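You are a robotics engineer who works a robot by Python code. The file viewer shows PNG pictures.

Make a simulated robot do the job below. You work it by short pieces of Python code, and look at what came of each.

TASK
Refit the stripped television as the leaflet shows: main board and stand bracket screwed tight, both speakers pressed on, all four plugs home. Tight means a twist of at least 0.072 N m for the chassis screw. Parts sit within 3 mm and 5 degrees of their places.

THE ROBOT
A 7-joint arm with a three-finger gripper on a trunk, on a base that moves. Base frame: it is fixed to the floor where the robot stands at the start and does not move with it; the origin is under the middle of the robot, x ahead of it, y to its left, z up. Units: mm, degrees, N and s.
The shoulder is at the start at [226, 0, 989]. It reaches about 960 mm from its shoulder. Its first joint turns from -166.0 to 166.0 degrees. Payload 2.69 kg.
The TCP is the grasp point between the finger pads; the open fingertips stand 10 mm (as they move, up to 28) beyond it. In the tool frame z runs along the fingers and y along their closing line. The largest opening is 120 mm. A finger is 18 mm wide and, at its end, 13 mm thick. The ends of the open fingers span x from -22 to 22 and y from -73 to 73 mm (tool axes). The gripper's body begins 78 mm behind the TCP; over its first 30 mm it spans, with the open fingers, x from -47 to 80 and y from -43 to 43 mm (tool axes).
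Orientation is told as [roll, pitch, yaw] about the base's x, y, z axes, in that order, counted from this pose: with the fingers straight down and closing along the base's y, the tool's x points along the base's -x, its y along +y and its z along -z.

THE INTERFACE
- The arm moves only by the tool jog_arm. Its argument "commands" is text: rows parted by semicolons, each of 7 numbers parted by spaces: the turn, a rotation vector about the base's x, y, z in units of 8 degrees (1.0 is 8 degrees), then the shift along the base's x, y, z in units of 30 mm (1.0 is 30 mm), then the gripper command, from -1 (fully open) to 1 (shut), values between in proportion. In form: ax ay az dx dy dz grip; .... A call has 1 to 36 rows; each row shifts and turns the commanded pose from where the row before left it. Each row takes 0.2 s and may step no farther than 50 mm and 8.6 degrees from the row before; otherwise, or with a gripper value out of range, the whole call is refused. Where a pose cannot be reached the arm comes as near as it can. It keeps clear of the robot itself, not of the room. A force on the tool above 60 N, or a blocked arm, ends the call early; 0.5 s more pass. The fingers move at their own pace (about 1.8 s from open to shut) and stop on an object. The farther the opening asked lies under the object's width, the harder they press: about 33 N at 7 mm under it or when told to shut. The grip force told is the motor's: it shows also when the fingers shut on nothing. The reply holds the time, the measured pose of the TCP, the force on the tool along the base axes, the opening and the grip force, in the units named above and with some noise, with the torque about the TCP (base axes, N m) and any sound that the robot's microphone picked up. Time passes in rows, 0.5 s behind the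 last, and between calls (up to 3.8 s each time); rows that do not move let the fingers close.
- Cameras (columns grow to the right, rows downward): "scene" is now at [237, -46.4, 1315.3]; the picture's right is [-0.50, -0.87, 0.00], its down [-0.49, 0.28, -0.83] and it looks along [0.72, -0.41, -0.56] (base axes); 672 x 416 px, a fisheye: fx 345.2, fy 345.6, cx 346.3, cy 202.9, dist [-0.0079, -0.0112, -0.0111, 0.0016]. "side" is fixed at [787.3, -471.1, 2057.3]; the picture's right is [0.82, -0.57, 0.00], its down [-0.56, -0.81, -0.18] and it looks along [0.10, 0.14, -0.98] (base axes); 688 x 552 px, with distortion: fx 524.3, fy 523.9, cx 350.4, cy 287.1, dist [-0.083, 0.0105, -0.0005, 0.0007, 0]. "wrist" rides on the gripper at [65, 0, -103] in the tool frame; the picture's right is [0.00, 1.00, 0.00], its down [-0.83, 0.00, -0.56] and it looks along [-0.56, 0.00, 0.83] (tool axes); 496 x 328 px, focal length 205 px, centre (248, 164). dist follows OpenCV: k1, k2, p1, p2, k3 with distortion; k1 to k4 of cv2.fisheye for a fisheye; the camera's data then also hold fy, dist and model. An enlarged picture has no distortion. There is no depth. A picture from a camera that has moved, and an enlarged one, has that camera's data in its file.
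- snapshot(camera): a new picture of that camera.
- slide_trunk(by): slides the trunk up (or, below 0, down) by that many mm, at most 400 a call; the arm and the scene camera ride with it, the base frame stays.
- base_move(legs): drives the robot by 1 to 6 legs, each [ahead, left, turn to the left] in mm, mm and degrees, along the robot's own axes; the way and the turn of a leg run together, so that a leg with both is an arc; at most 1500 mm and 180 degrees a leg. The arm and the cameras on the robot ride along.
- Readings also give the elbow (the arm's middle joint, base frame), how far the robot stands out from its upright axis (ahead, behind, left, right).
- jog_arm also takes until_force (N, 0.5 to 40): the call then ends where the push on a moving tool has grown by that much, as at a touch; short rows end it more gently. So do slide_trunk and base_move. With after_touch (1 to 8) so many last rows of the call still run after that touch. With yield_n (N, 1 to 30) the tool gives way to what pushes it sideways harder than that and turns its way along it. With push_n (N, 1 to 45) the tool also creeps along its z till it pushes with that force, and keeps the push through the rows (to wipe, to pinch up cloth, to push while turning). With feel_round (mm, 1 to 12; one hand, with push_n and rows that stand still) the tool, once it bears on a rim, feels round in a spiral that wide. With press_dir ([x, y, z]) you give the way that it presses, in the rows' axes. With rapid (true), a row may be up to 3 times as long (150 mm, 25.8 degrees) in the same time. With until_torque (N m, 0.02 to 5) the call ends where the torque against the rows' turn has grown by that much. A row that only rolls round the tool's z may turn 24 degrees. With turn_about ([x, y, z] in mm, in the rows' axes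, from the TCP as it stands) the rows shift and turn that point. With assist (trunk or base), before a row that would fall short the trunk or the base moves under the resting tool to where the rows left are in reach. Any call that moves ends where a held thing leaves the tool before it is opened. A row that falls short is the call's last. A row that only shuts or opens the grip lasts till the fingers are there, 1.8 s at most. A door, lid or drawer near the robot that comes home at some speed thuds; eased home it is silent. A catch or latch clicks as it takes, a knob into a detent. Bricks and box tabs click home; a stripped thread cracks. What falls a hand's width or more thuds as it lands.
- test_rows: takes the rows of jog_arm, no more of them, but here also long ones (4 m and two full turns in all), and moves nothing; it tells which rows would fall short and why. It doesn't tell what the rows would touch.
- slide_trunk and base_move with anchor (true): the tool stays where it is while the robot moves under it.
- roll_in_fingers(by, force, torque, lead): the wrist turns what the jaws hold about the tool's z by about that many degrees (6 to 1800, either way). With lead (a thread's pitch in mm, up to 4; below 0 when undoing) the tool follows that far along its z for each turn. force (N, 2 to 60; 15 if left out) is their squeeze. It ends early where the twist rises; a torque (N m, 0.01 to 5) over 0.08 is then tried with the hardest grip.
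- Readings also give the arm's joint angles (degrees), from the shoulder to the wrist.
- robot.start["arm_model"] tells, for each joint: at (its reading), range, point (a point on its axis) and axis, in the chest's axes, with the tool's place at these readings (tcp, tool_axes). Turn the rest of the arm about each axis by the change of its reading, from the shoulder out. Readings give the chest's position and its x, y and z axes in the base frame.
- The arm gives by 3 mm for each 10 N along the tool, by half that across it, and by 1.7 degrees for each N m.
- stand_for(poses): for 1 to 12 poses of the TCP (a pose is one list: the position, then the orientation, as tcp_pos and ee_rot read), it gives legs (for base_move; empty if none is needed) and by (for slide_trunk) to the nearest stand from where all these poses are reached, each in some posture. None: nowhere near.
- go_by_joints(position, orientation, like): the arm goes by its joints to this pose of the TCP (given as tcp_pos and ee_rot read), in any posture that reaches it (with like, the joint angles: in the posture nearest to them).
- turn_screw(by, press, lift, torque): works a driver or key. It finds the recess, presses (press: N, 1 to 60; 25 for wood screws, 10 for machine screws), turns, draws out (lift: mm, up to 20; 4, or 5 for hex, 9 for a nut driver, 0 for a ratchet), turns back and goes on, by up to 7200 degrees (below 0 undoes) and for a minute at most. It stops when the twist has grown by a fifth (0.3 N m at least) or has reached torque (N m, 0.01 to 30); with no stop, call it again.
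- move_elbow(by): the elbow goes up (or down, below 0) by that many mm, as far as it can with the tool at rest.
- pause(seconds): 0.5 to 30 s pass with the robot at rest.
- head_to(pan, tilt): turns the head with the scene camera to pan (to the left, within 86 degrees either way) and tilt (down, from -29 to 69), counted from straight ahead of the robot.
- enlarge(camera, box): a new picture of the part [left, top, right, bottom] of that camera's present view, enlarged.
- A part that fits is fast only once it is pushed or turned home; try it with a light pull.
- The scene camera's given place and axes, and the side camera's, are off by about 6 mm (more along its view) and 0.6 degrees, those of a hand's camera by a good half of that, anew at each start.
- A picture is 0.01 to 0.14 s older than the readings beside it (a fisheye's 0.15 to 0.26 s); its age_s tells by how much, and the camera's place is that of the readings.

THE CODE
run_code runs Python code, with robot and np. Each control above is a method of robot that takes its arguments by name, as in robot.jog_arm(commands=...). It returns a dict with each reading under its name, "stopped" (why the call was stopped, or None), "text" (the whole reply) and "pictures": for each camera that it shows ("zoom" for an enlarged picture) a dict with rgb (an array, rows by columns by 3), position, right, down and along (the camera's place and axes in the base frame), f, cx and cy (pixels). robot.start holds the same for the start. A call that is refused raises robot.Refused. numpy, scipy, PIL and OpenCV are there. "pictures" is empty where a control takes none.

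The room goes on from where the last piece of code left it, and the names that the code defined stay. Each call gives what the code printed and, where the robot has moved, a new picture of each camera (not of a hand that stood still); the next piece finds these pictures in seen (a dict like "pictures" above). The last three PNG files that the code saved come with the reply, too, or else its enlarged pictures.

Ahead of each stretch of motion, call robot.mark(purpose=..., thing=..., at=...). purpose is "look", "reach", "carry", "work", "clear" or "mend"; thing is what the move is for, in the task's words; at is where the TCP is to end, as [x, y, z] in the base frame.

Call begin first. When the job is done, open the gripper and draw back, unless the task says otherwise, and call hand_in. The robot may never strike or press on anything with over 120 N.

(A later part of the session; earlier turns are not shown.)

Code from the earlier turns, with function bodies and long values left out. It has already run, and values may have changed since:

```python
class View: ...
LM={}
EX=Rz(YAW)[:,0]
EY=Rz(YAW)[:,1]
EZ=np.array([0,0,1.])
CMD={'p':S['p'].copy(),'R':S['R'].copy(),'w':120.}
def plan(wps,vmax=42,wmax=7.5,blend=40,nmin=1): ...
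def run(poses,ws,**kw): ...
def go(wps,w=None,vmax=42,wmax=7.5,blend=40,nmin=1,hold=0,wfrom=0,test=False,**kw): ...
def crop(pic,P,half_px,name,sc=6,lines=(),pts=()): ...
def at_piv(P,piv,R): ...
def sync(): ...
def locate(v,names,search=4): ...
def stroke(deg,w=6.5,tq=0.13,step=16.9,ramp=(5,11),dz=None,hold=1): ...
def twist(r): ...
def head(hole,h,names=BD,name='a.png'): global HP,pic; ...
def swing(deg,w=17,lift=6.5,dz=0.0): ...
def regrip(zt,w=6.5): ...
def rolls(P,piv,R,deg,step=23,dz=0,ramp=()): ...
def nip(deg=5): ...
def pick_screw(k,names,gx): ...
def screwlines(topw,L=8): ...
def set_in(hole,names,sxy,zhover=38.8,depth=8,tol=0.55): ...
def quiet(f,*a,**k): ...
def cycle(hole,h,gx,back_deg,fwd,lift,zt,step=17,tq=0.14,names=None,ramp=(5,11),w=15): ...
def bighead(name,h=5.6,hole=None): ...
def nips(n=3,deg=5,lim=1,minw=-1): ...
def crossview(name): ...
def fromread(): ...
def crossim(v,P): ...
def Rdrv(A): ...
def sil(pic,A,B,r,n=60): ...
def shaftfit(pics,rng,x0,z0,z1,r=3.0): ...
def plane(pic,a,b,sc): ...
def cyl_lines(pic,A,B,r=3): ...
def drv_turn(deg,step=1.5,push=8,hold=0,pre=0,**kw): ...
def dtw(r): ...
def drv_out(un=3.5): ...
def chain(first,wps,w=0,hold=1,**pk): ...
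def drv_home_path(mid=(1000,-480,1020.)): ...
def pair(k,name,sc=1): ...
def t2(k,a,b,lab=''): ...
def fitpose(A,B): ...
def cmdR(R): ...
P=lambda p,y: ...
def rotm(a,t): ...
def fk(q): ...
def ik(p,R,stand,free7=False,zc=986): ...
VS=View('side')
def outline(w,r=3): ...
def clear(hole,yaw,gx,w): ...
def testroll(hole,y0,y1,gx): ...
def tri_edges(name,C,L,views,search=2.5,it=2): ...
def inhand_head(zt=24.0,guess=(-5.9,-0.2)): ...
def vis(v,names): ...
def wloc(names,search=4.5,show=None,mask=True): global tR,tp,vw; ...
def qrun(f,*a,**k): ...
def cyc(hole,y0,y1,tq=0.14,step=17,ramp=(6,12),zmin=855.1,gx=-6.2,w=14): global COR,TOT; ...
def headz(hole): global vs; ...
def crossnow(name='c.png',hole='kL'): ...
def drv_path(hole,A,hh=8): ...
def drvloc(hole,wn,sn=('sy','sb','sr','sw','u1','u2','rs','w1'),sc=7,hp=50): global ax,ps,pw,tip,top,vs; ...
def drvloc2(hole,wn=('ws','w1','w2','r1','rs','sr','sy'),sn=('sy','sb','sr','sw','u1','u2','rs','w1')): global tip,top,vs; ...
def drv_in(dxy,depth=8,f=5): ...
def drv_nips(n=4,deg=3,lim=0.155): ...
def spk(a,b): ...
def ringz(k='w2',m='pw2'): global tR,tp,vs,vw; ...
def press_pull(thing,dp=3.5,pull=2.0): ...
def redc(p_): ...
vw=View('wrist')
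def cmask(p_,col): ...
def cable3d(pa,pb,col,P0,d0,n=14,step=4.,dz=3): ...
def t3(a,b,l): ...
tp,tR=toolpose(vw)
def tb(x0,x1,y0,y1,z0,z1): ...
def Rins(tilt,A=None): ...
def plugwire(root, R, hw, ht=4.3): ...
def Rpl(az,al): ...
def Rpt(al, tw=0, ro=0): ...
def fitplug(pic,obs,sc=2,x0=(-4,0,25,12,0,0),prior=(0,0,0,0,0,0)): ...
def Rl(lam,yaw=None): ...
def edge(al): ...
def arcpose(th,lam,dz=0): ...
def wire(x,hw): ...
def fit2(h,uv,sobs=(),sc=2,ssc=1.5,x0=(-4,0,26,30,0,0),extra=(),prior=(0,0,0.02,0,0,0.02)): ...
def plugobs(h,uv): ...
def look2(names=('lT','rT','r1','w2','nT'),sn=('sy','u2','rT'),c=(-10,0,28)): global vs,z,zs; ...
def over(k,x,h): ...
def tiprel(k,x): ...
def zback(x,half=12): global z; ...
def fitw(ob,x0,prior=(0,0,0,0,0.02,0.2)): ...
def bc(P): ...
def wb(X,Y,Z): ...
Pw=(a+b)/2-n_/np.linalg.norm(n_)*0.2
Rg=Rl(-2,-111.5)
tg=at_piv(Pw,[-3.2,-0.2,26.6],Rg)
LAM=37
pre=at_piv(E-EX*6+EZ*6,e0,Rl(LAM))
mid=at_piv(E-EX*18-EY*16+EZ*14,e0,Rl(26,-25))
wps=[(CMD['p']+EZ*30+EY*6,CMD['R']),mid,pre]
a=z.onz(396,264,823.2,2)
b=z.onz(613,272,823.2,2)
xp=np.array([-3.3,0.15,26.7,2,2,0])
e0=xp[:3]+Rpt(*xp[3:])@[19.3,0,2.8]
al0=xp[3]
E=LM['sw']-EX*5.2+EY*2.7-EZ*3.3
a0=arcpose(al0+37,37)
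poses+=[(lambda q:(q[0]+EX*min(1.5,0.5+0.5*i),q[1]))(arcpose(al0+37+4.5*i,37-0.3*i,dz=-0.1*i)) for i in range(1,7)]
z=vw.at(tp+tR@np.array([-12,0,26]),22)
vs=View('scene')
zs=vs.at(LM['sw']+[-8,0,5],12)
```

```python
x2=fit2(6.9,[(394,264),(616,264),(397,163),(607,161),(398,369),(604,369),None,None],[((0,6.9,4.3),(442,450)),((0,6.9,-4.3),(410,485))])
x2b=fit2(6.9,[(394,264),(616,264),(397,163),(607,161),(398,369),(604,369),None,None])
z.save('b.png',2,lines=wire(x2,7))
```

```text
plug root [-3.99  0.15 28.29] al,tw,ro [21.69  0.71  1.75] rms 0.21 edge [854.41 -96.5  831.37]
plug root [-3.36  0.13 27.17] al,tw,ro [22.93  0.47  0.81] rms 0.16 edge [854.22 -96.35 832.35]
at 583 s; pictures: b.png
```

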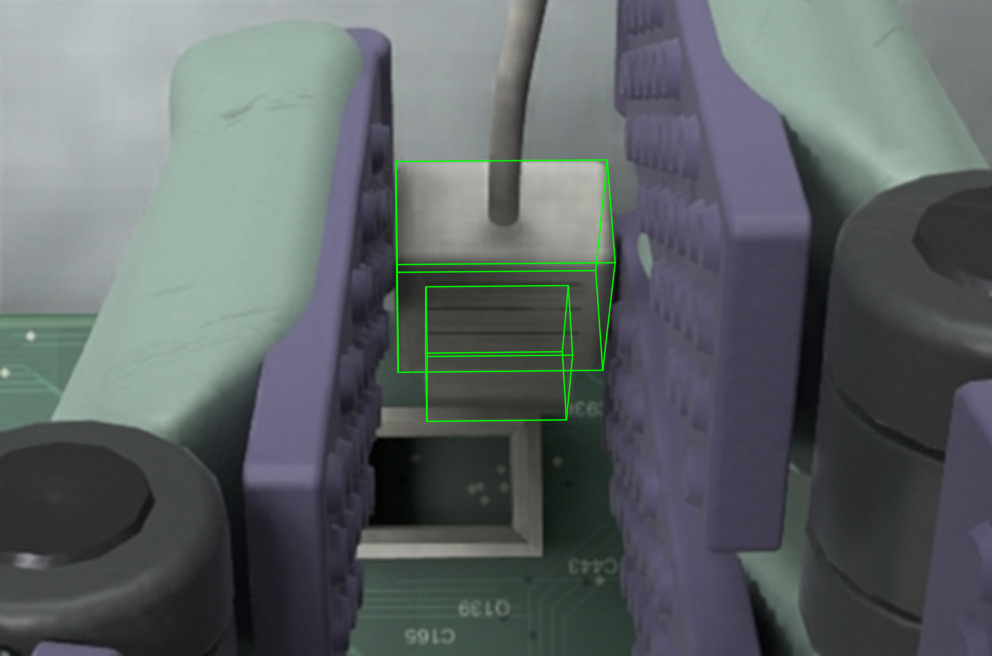

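```python
xp=np.array([-3.5,0.15,27.4,22.6,0.5,0.8]); pv=np.array([-5.2,0,25.8])
e0=xp[:3]+Rpt(*xp[3:])@[19.3,0,2.8]; al0=xp[3]; E=CMD['p']+CMD['R']@e0
ths=np.linspace(al0+35.2,85,7)[1:]
poses=[arcpose(t,35,dz=-0.18*(i+1)) for i,t in enumerate(ths)]
pe,Re=poses[-1]
poses+=[(pe,Re),(pe-EX*3+EZ*0.7,Re),(pe-EX*3.3+EZ*4.5,Re),(pe-EX*2+EZ*8,Re)]
print([np.round(p[0]-CMD['p'],1) for p in poses])
r=run(poses,[CMD['w']]*len(poses))
wloc(['lT','rT','w2','r1','u2'],mask=False)
zback(np.array([-3.3,0,26]))
vs=View('scene'); locate(vs,['sb','nT','u2']); zs=vs.at(LM['sw']+[-4,0,8],12); zs=crop(zs,LM['sw']+[-4,0,10],100,'zs.png',5)
```

```text
[array([ 1.1, -0.1,  0.6]), array([ 2.4, -0.2,  1.1]), array([ 3.8, -0.3,  1.5]), array([ 5.1, -0.4,  1.8]), array([ 6.5, -0.5,  2. ]), array([ 8. , -0.6,  2. ]), array([ 8. , -0.6,  2. ]), array([ 5. , -0.4,  2.7]), array([ 4.7, -0.4,  6.5]), array([ 6. , -0.5, 10. ])]
t=585.7 p=[862.4 -98.6 881.5] e=[ 0.  34.6 -4.8] F=[-1.1  1.   0. ] M=[ 0.02 -0.03  0.  ] w=13.9 g=11.2 q=[ -50.  112.  107.   74. -109. -115.   13.] chest=[ 438.3 -549.5  987.2]
    joints allow a turn about the tool's z of: [150.0, -190.0]
    aim [862.97 -98.32 881.86] err [-0.57 -0.28 -0.36] [-0.03 -0.4  -0.3 ]
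view wrist 320 d [ 0.07  0.12 -0.01  1.07  1.23 -0.53] {'lT': 0.01, 'rT': 0.1, 'w2': 0.1, 'r1': 0.21, 'u2': 0.16} of 5
tool [863.24 -98.61 880.99] [ 0.26 34.7  -4.42] cmd-tool [-0.27  0.29  0.87]
view scene 321 d [ 0.09 -0.02 -0.25  0.74  1.5   0.39] {'sb': 0.03, 'nT': 0.04} of 3
at 586 s; pictures: scene, wrist, side, z.png, zs.png
```

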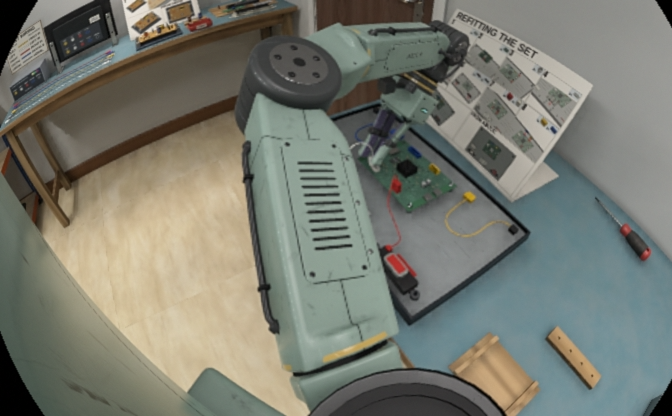

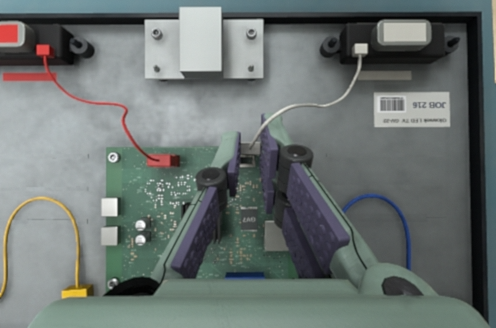

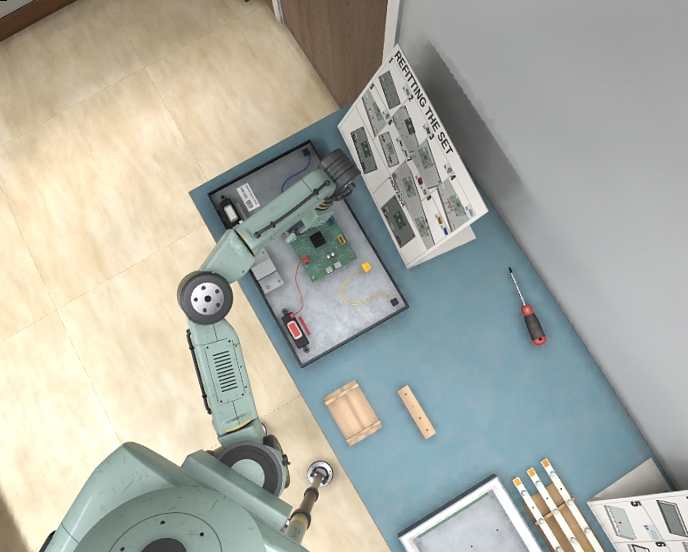

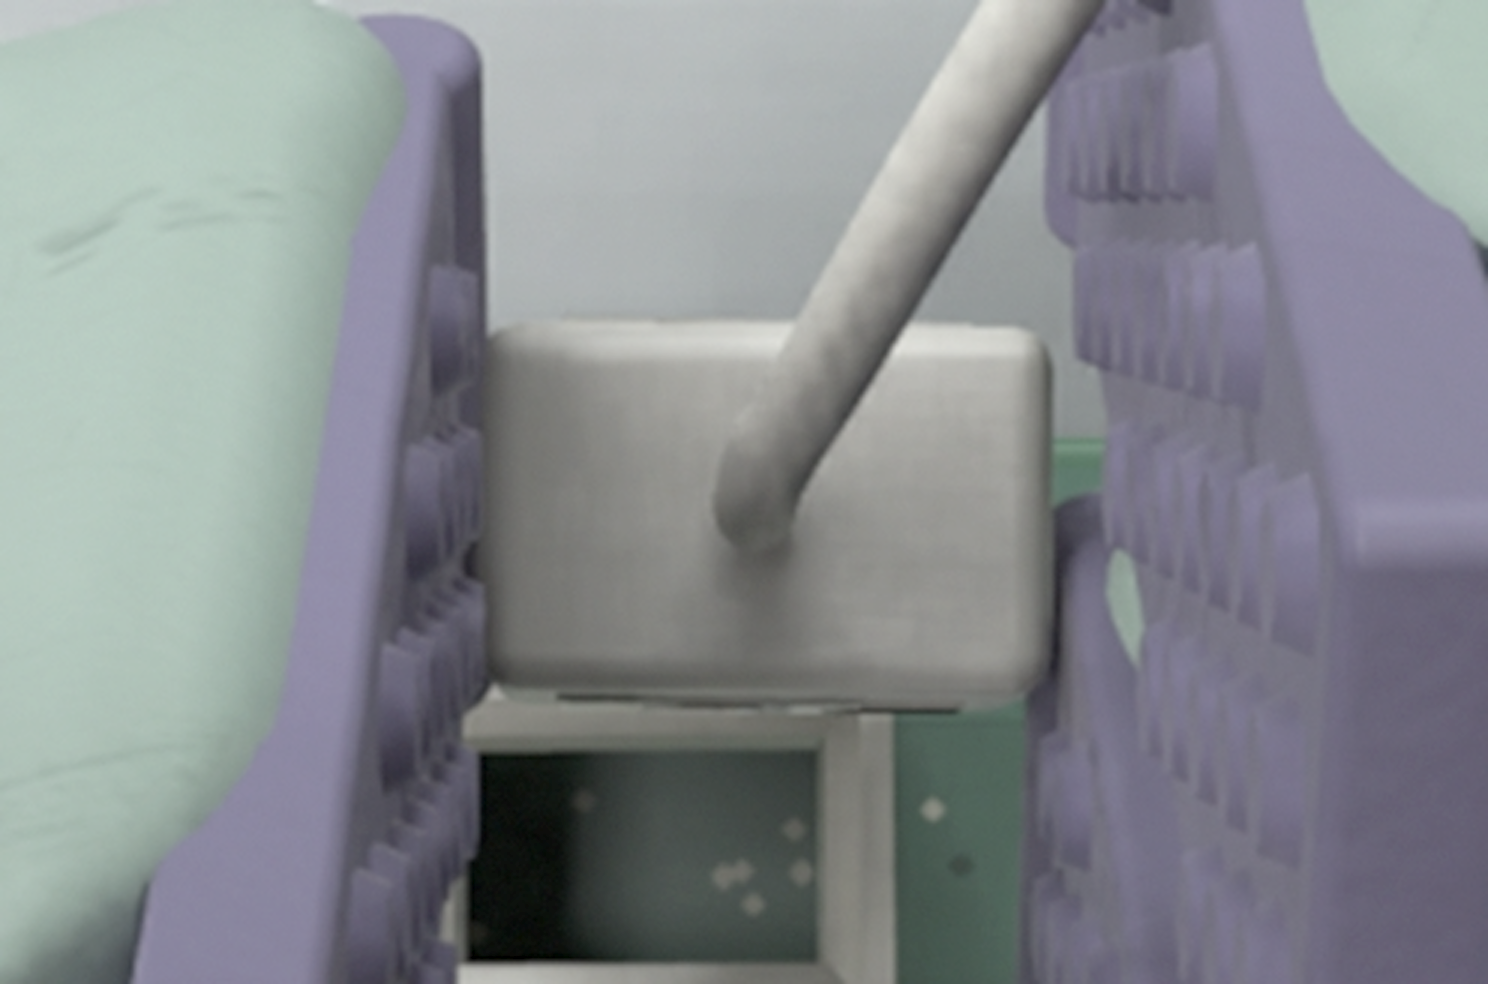

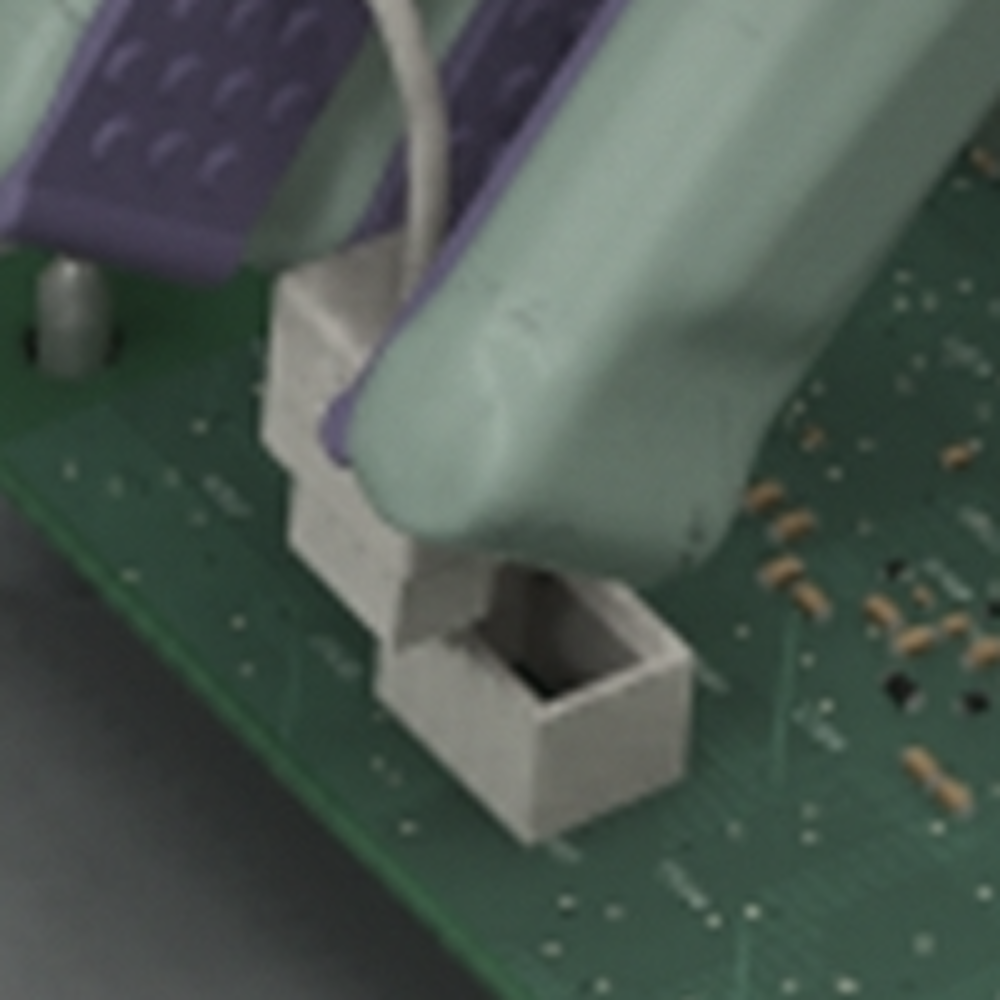

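```python
ex=[((.75,-7,4.5),(478,685)),((.75,7,4.5),(1050,694)),((.75,-7,-4.5),(483,319)),((.75,7,-4.5),(1055,327)),((11.25,-6.25,4.5),(520,697)),((11.25,6.25,4.5),(992,706))]
xa=fit2(7,[],[],sc=3,extra=ex*4,x0=(-3,0,26,55,0,0))
vs.d=np.array([-0.03,-0.07,-0.03,2.26,1.15,0]); locate(vs,['sb','nT','sy','u1'])
xb=fit2(7,[],[((0.25,6.75,-4.3),(278,274)),((11.75,6.75,-4.3),(261,440)),((19,5,-3),(288,546)),((19,-5,-3),(392,650))],sc=3,ssc=5,extra=ex*4,x0=(-3,0,26,55,0,0))
tiprel('sw',xa); tiprel('sw',xb)
print(bc(zs.onz(538,716,836.73,5)),bc(zs.onz(694,656,836.73,5)))
```

```text
plug root [-2.49  0.19 25.02] al,tw,ro [57.17  1.13 -0.22] rms 0.03 edge [853.43 -97.68 838.91]
view scene 321 d [-0.04 -0.08 -0.04  1.99  1.13  0.31] {'sb': 0.04, 'nT': 0.03, 'sy': 0.05, 'u1': 0.07} of 4
plug root [-2.53  0.17 25.17] al,tw,ro [56.5   0.96 -0.32] rms 0.18 edge [853.62 -97.65 838.8 ]
tip rel socket [-8.21  3.17  2.28] axis [-1.9 -0.2] yaw -1.1
tip rel socket [-8.03  3.21  2.13] axis [-1.2 -0. ] yaw -1.0
[ -5.1  59.2 836.7] [  4.8  58.8 836.7]
at 586 s; pictures: 2856_zoom.png, 2857_zoom.png, 2858_zoom.png
```

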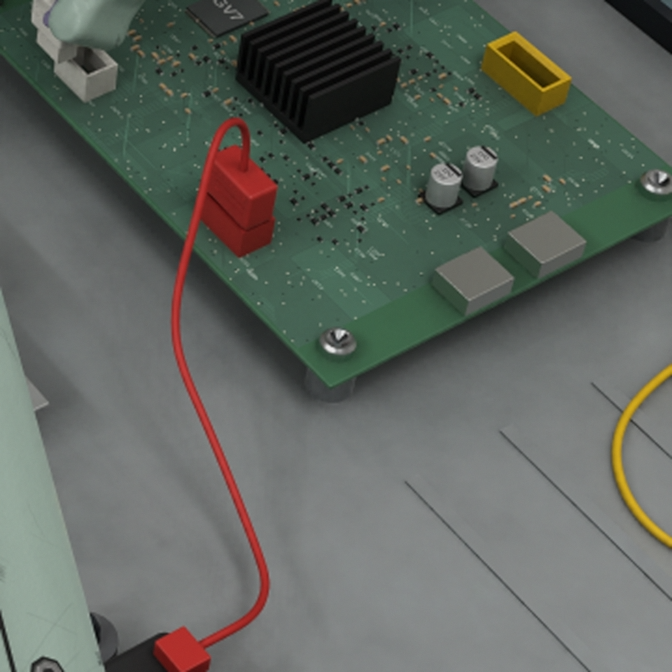

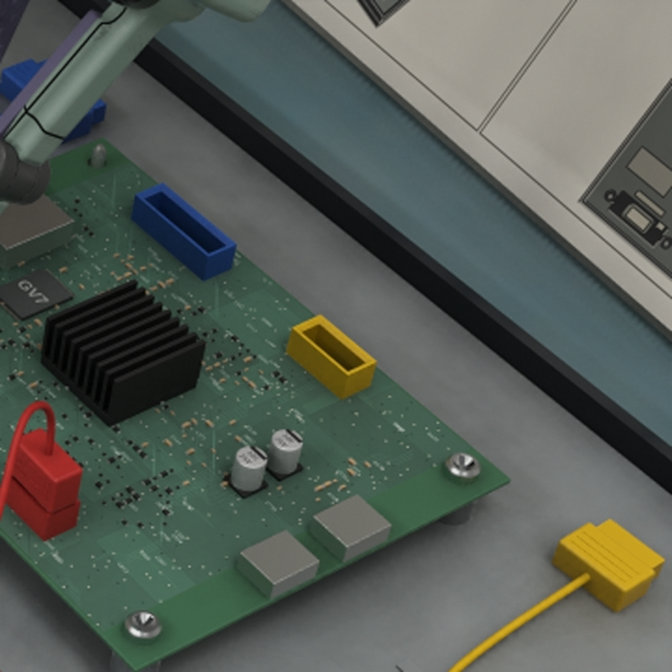

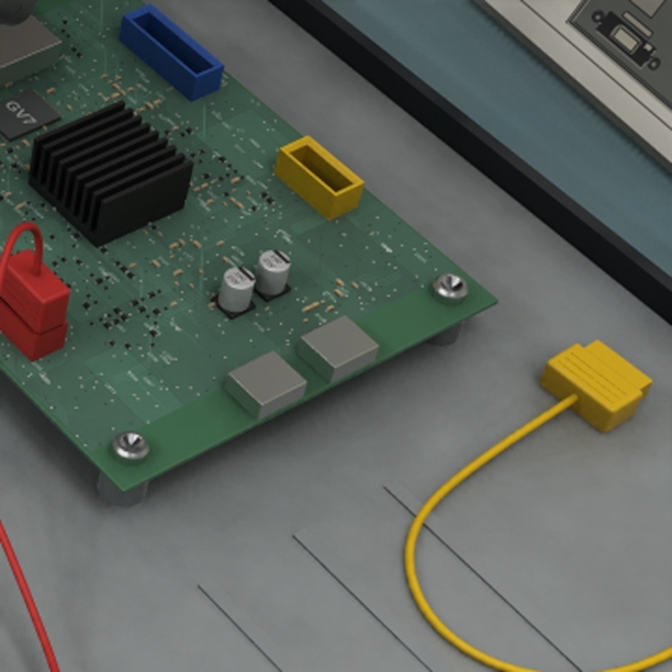

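```python
xp=(xa+xb)/2
sync(); CMD['R']=tR.copy()
robot.mark(purpose='work',thing='white plug, into the white socket and press home',at=[float(x) for x in over('sw',xp,-8)[0]])
poses=plan([over('sw',xp,2.2)],nmin=4)+[over('sw',xp,h) for h in (1.0,-1,-3,-5,-7,-8.5,-10,-11)]
r=run(poses,[CMD['w']]*len(poses),until_force=10)
wloc(['lT','rT','w2','u2'],mask=False); tiprel('sw',xp)
zback(xp)
vs=View('scene'); vs.d=np.array([-0.04,-0.08,-0.04,2,1.13,0.3]); zs=vs.at(LM['sw']+EZ*8,12); crop(zs,LM['sw']+EZ*5,100,'zs.png',5)
```

```text
t=588.6 p=[ 869.4 -102.7  872.2] e=[ 0.1 33.4 -3.6] F=[-0.9  0.3  7. ] M=[ 0.05  0.08 -0.01] w=13.9 g=11.3 q=[ -50.  111.  106.   73. -109. -114.   12.] chest=[ 438.1 -549.7  987.3]
    joints allow a turn about the tool's z of: [160.0, -190.0]
    aim [ 869.97 -102.21  868.11] err [-0.57 -0.49  4.09] [-0.25  0.26 -0.18]
view wrist 322 d [ 0.08  0.04 -0.03  0.6  -0.28  0.28] {'lT': 0.08, 'w2': 0.07, 'u2': 0.03} of 3
tool [ 870.25 -101.91  872.01] [ 0.34 33.47 -3.29] cmd-tool [-0.28 -0.3  -3.9 ]
tip rel socket [ 0.02  0.27 -7.03] axis [-0.3 -0.1] yaw -0.0
at 589 s; pictures: scene, wrist, side, z.png, zs.png
```

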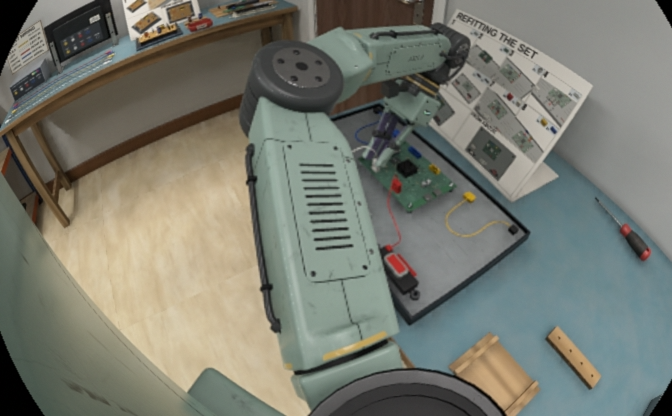

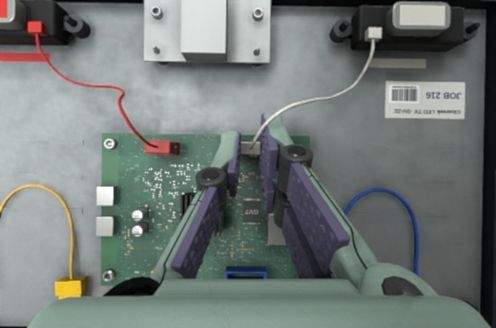

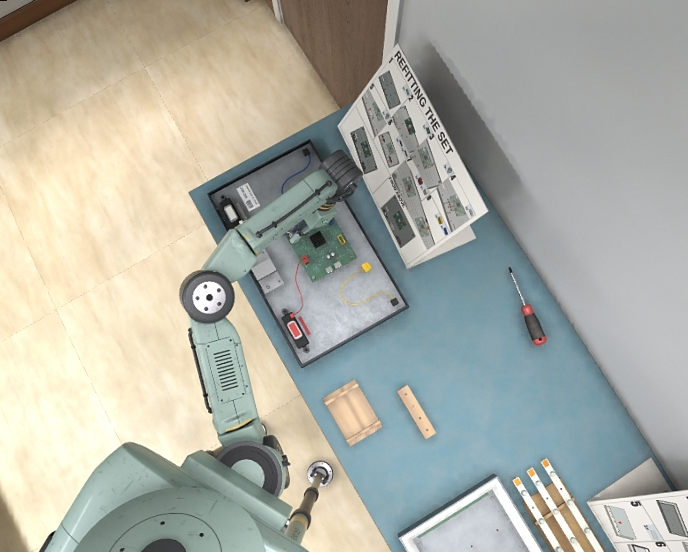

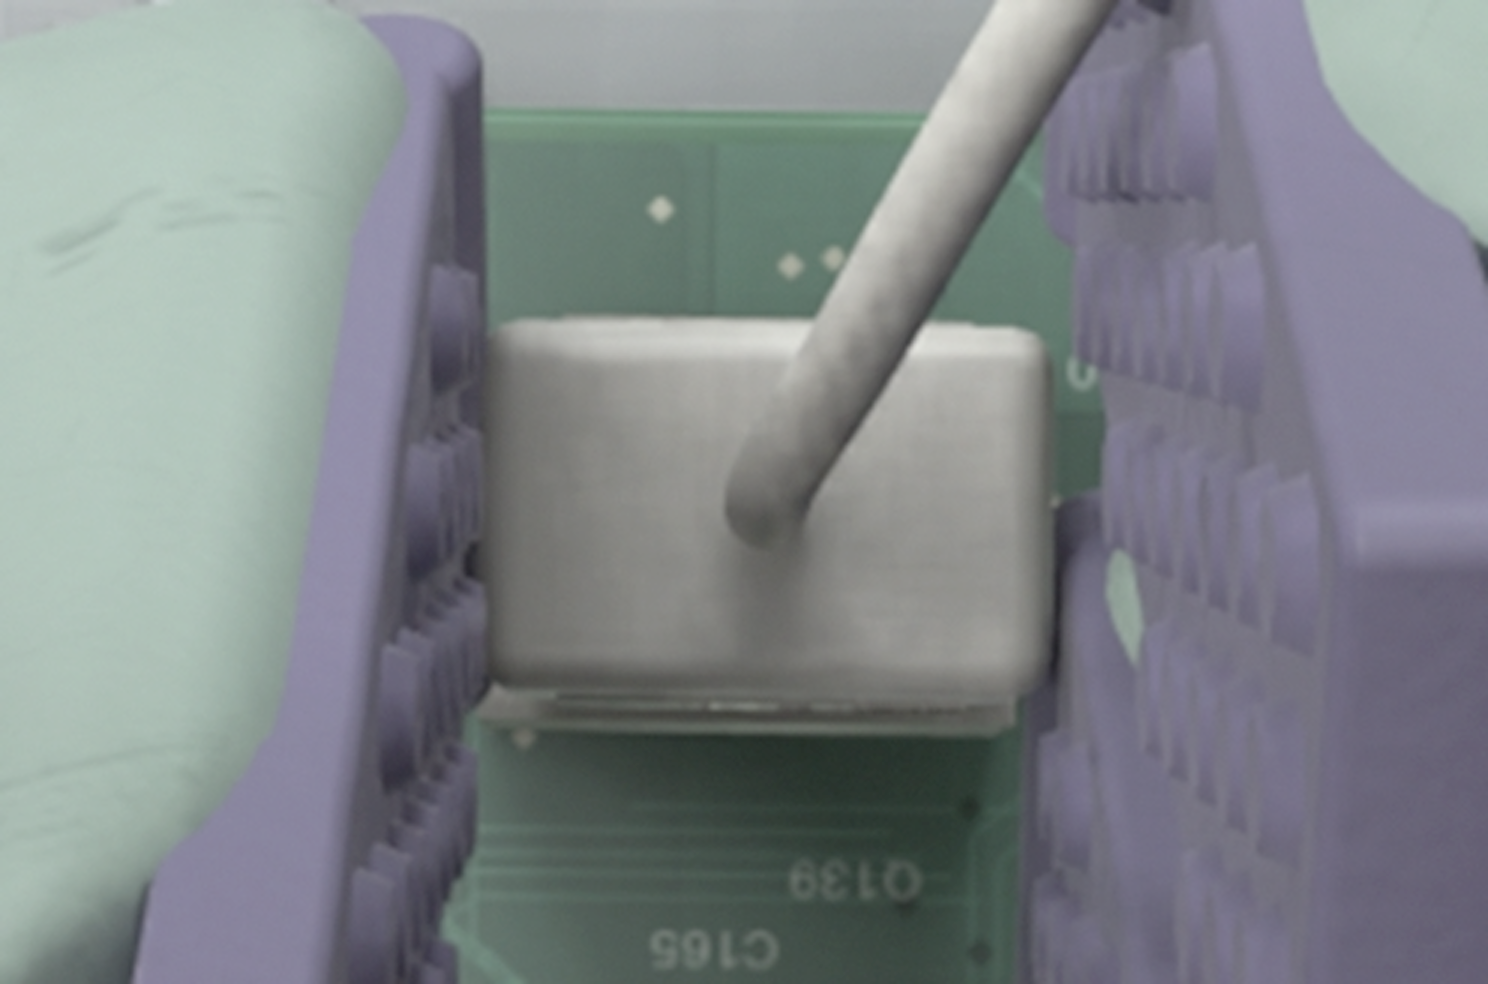

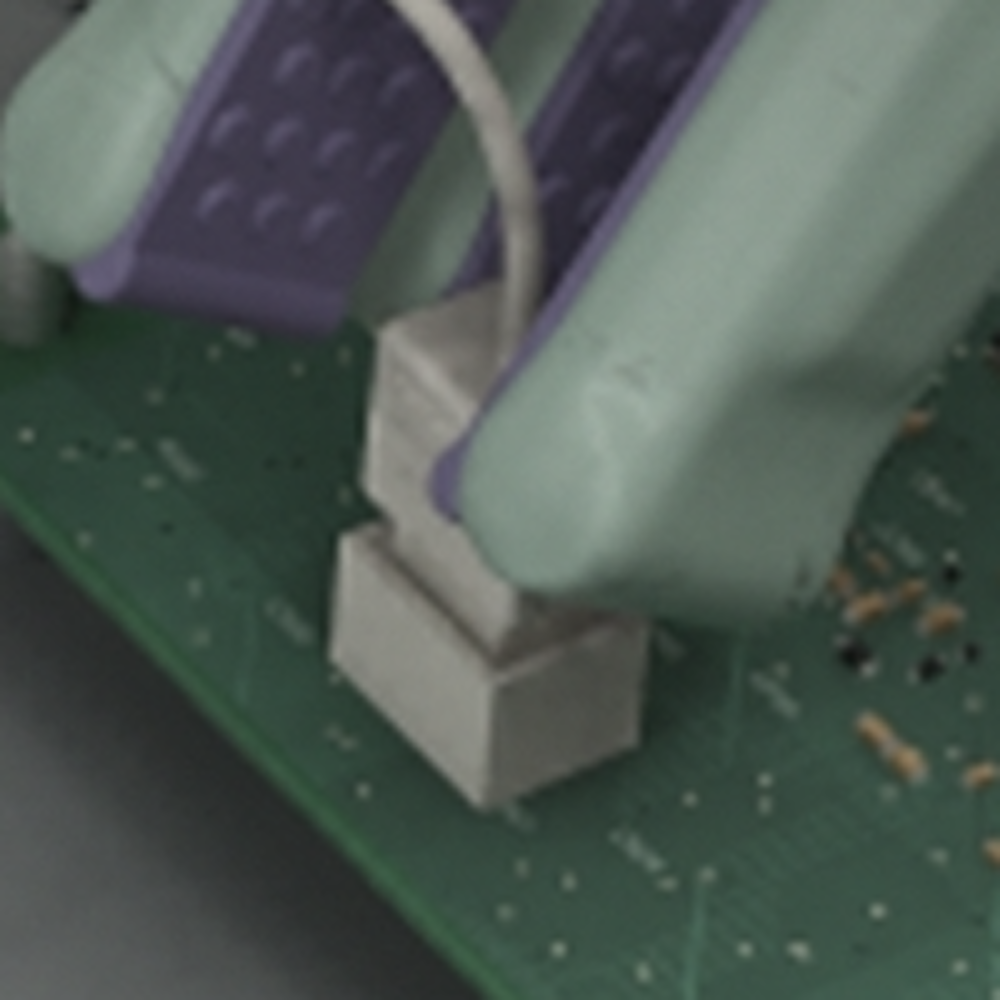

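```python
p1=CMD['p'].copy(); R_=CMD['R']
r=run([(p1-EZ*d,R_) for d in(0.8,1.6,2.4)],[CMD['w']]*3,until_force=7)
wloc(['lT','w2','u2'],mask=False); tiprel('sw',xp)
vs=View('scene'); vs.d=np.array([-0.04,-0.08,-0.04,2,1.13,0.3]); zs=vs.at(LM['sw']+EZ*8,12); crop(zs,LM['sw']+EZ*5,100,'zs.png',5)
```

```text
t=589.4 p=[ 869.4 -103.   871. ] e=[ 0.1 33.5 -3.5] F=[ 0.3 -0.3  6.7] M=[0.04 0.1  0.01] w=13.9 g=11.3 q=[ -50.  111.  106.   74. -109. -114.   12.] chest=[ 438.  -549.7  987.3]
    joints allow a turn about the tool's z of: [160.0, -190.0] | heard: snap
    aim [ 869.97 -102.21  865.71] err [-0.57 -0.79  5.29] [-0.24  0.36 -0.08]
view wrist 324 d [-0.02 -0.01 -0.01  0.22 -0.28  0.48] {'w2': 0.0, 'u2': 0.0} of 2
tool [ 870.27 -102.08  870.41] [ 0.42 33.43 -3.3 ] cmd-tool [-0.3  -0.13 -4.7 ]
tip rel socket [ 0.09  0.16 -8.65] axis [-0.3 -0. ] yaw -0.1
at 589 s; pictures: scene, wrist, side, zs.png
```

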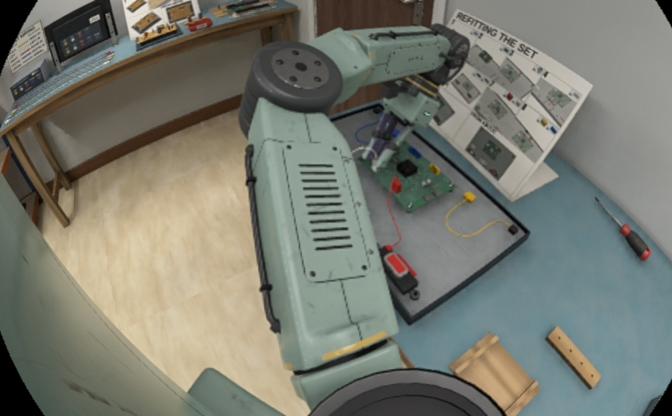

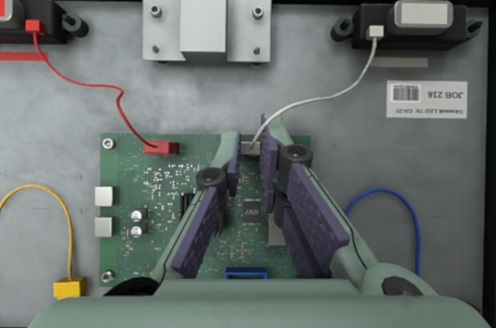

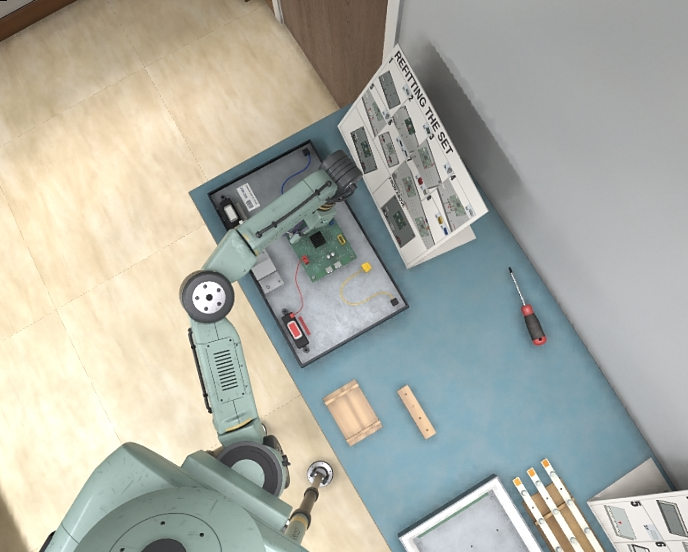

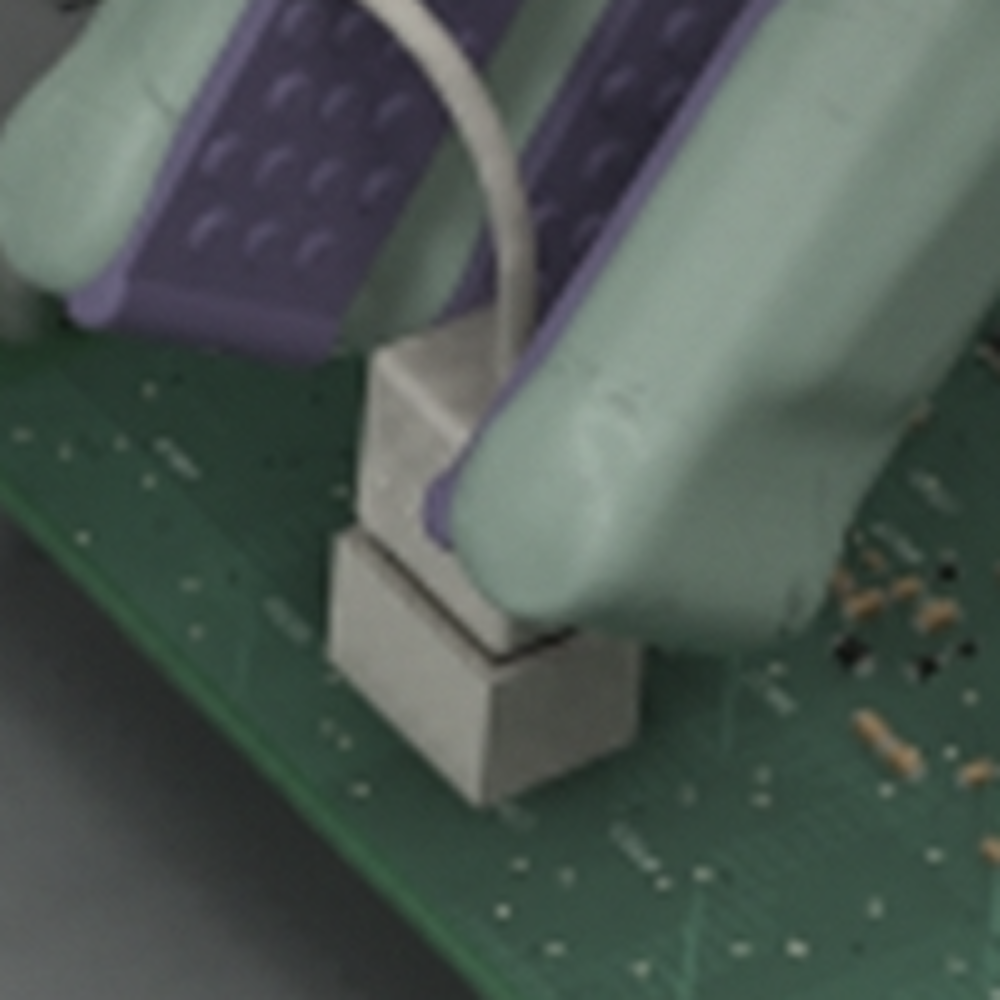

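```python
robot.mark(purpose='work',thing='white plug, try with a light pull',at=[float(x) for x in CMD['p']+EZ*3.4])
p1=CMD['p'].copy(); R_=CMD['R']
r=run([(p1+EZ*d,R_) for d in(1.4,2.4,3.0,3.6,3.6,3.6)],[CMD['w']]*6,until_force=10)
wloc(['nT','w2','u2','u1','sb'],mask=False); tiprel('sw',xp)
vs=View('scene'); locate(vs,['sy','u1','u2','nT']); zs=vs.at(np.array([950,-250,820.]),12); zs.save('zs.png',2)
la=vs.box([400,0,620,220]); la.save('a.png',1.6)
lb=VS.box([320,30,520,280]); lb.save('b.png',1.8)
```

```text
t=590.8 p=[ 869.3 -102.9  870.9] e=[ 0.1 33.3 -3.7] F=[ 1.  -0.1  0. ] M=[-0.01 -0.02  0.03] w=13.9 g=12.0 q=[ -50.  111.  106.   74. -109. -114.   12.] chest=[ 438.3 -549.5  987.2]
    mean force: [0.58, -0.5, 0.19] | joints allow a turn about the tool's z of: [160.0, -190.0]
    aim [ 869.97 -102.21  869.31] err [-0.67 -0.69  1.59] [-0.25  0.16 -0.28]
view wrist 326 d [ 0.1  -0.07 -0.    0.59 -0.05  0.78] {'nT': 0.17, 'w2': 0.03, 'u2': 0.13, 'u1': 0.04} of 4
tool [ 870.07 -101.8   870.2 ] [ 0.3  33.17 -3.3 ] cmd-tool [-0.1  -0.41 -0.88]
tip rel socket [ 0.06  0.34 -8.91] axis [-0.  -0.1] yaw 0.0
view scene 327 d [ 0.02 -0.07 -0.08  1.75  1.01  0.23] {'sy': 0.07, 'u1': 0.06, 'u2': 0.06, 'nT': 0.05} of 4
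at 591 s; pictures: scene, wrist, side, zs.png, a.png, b.png
```

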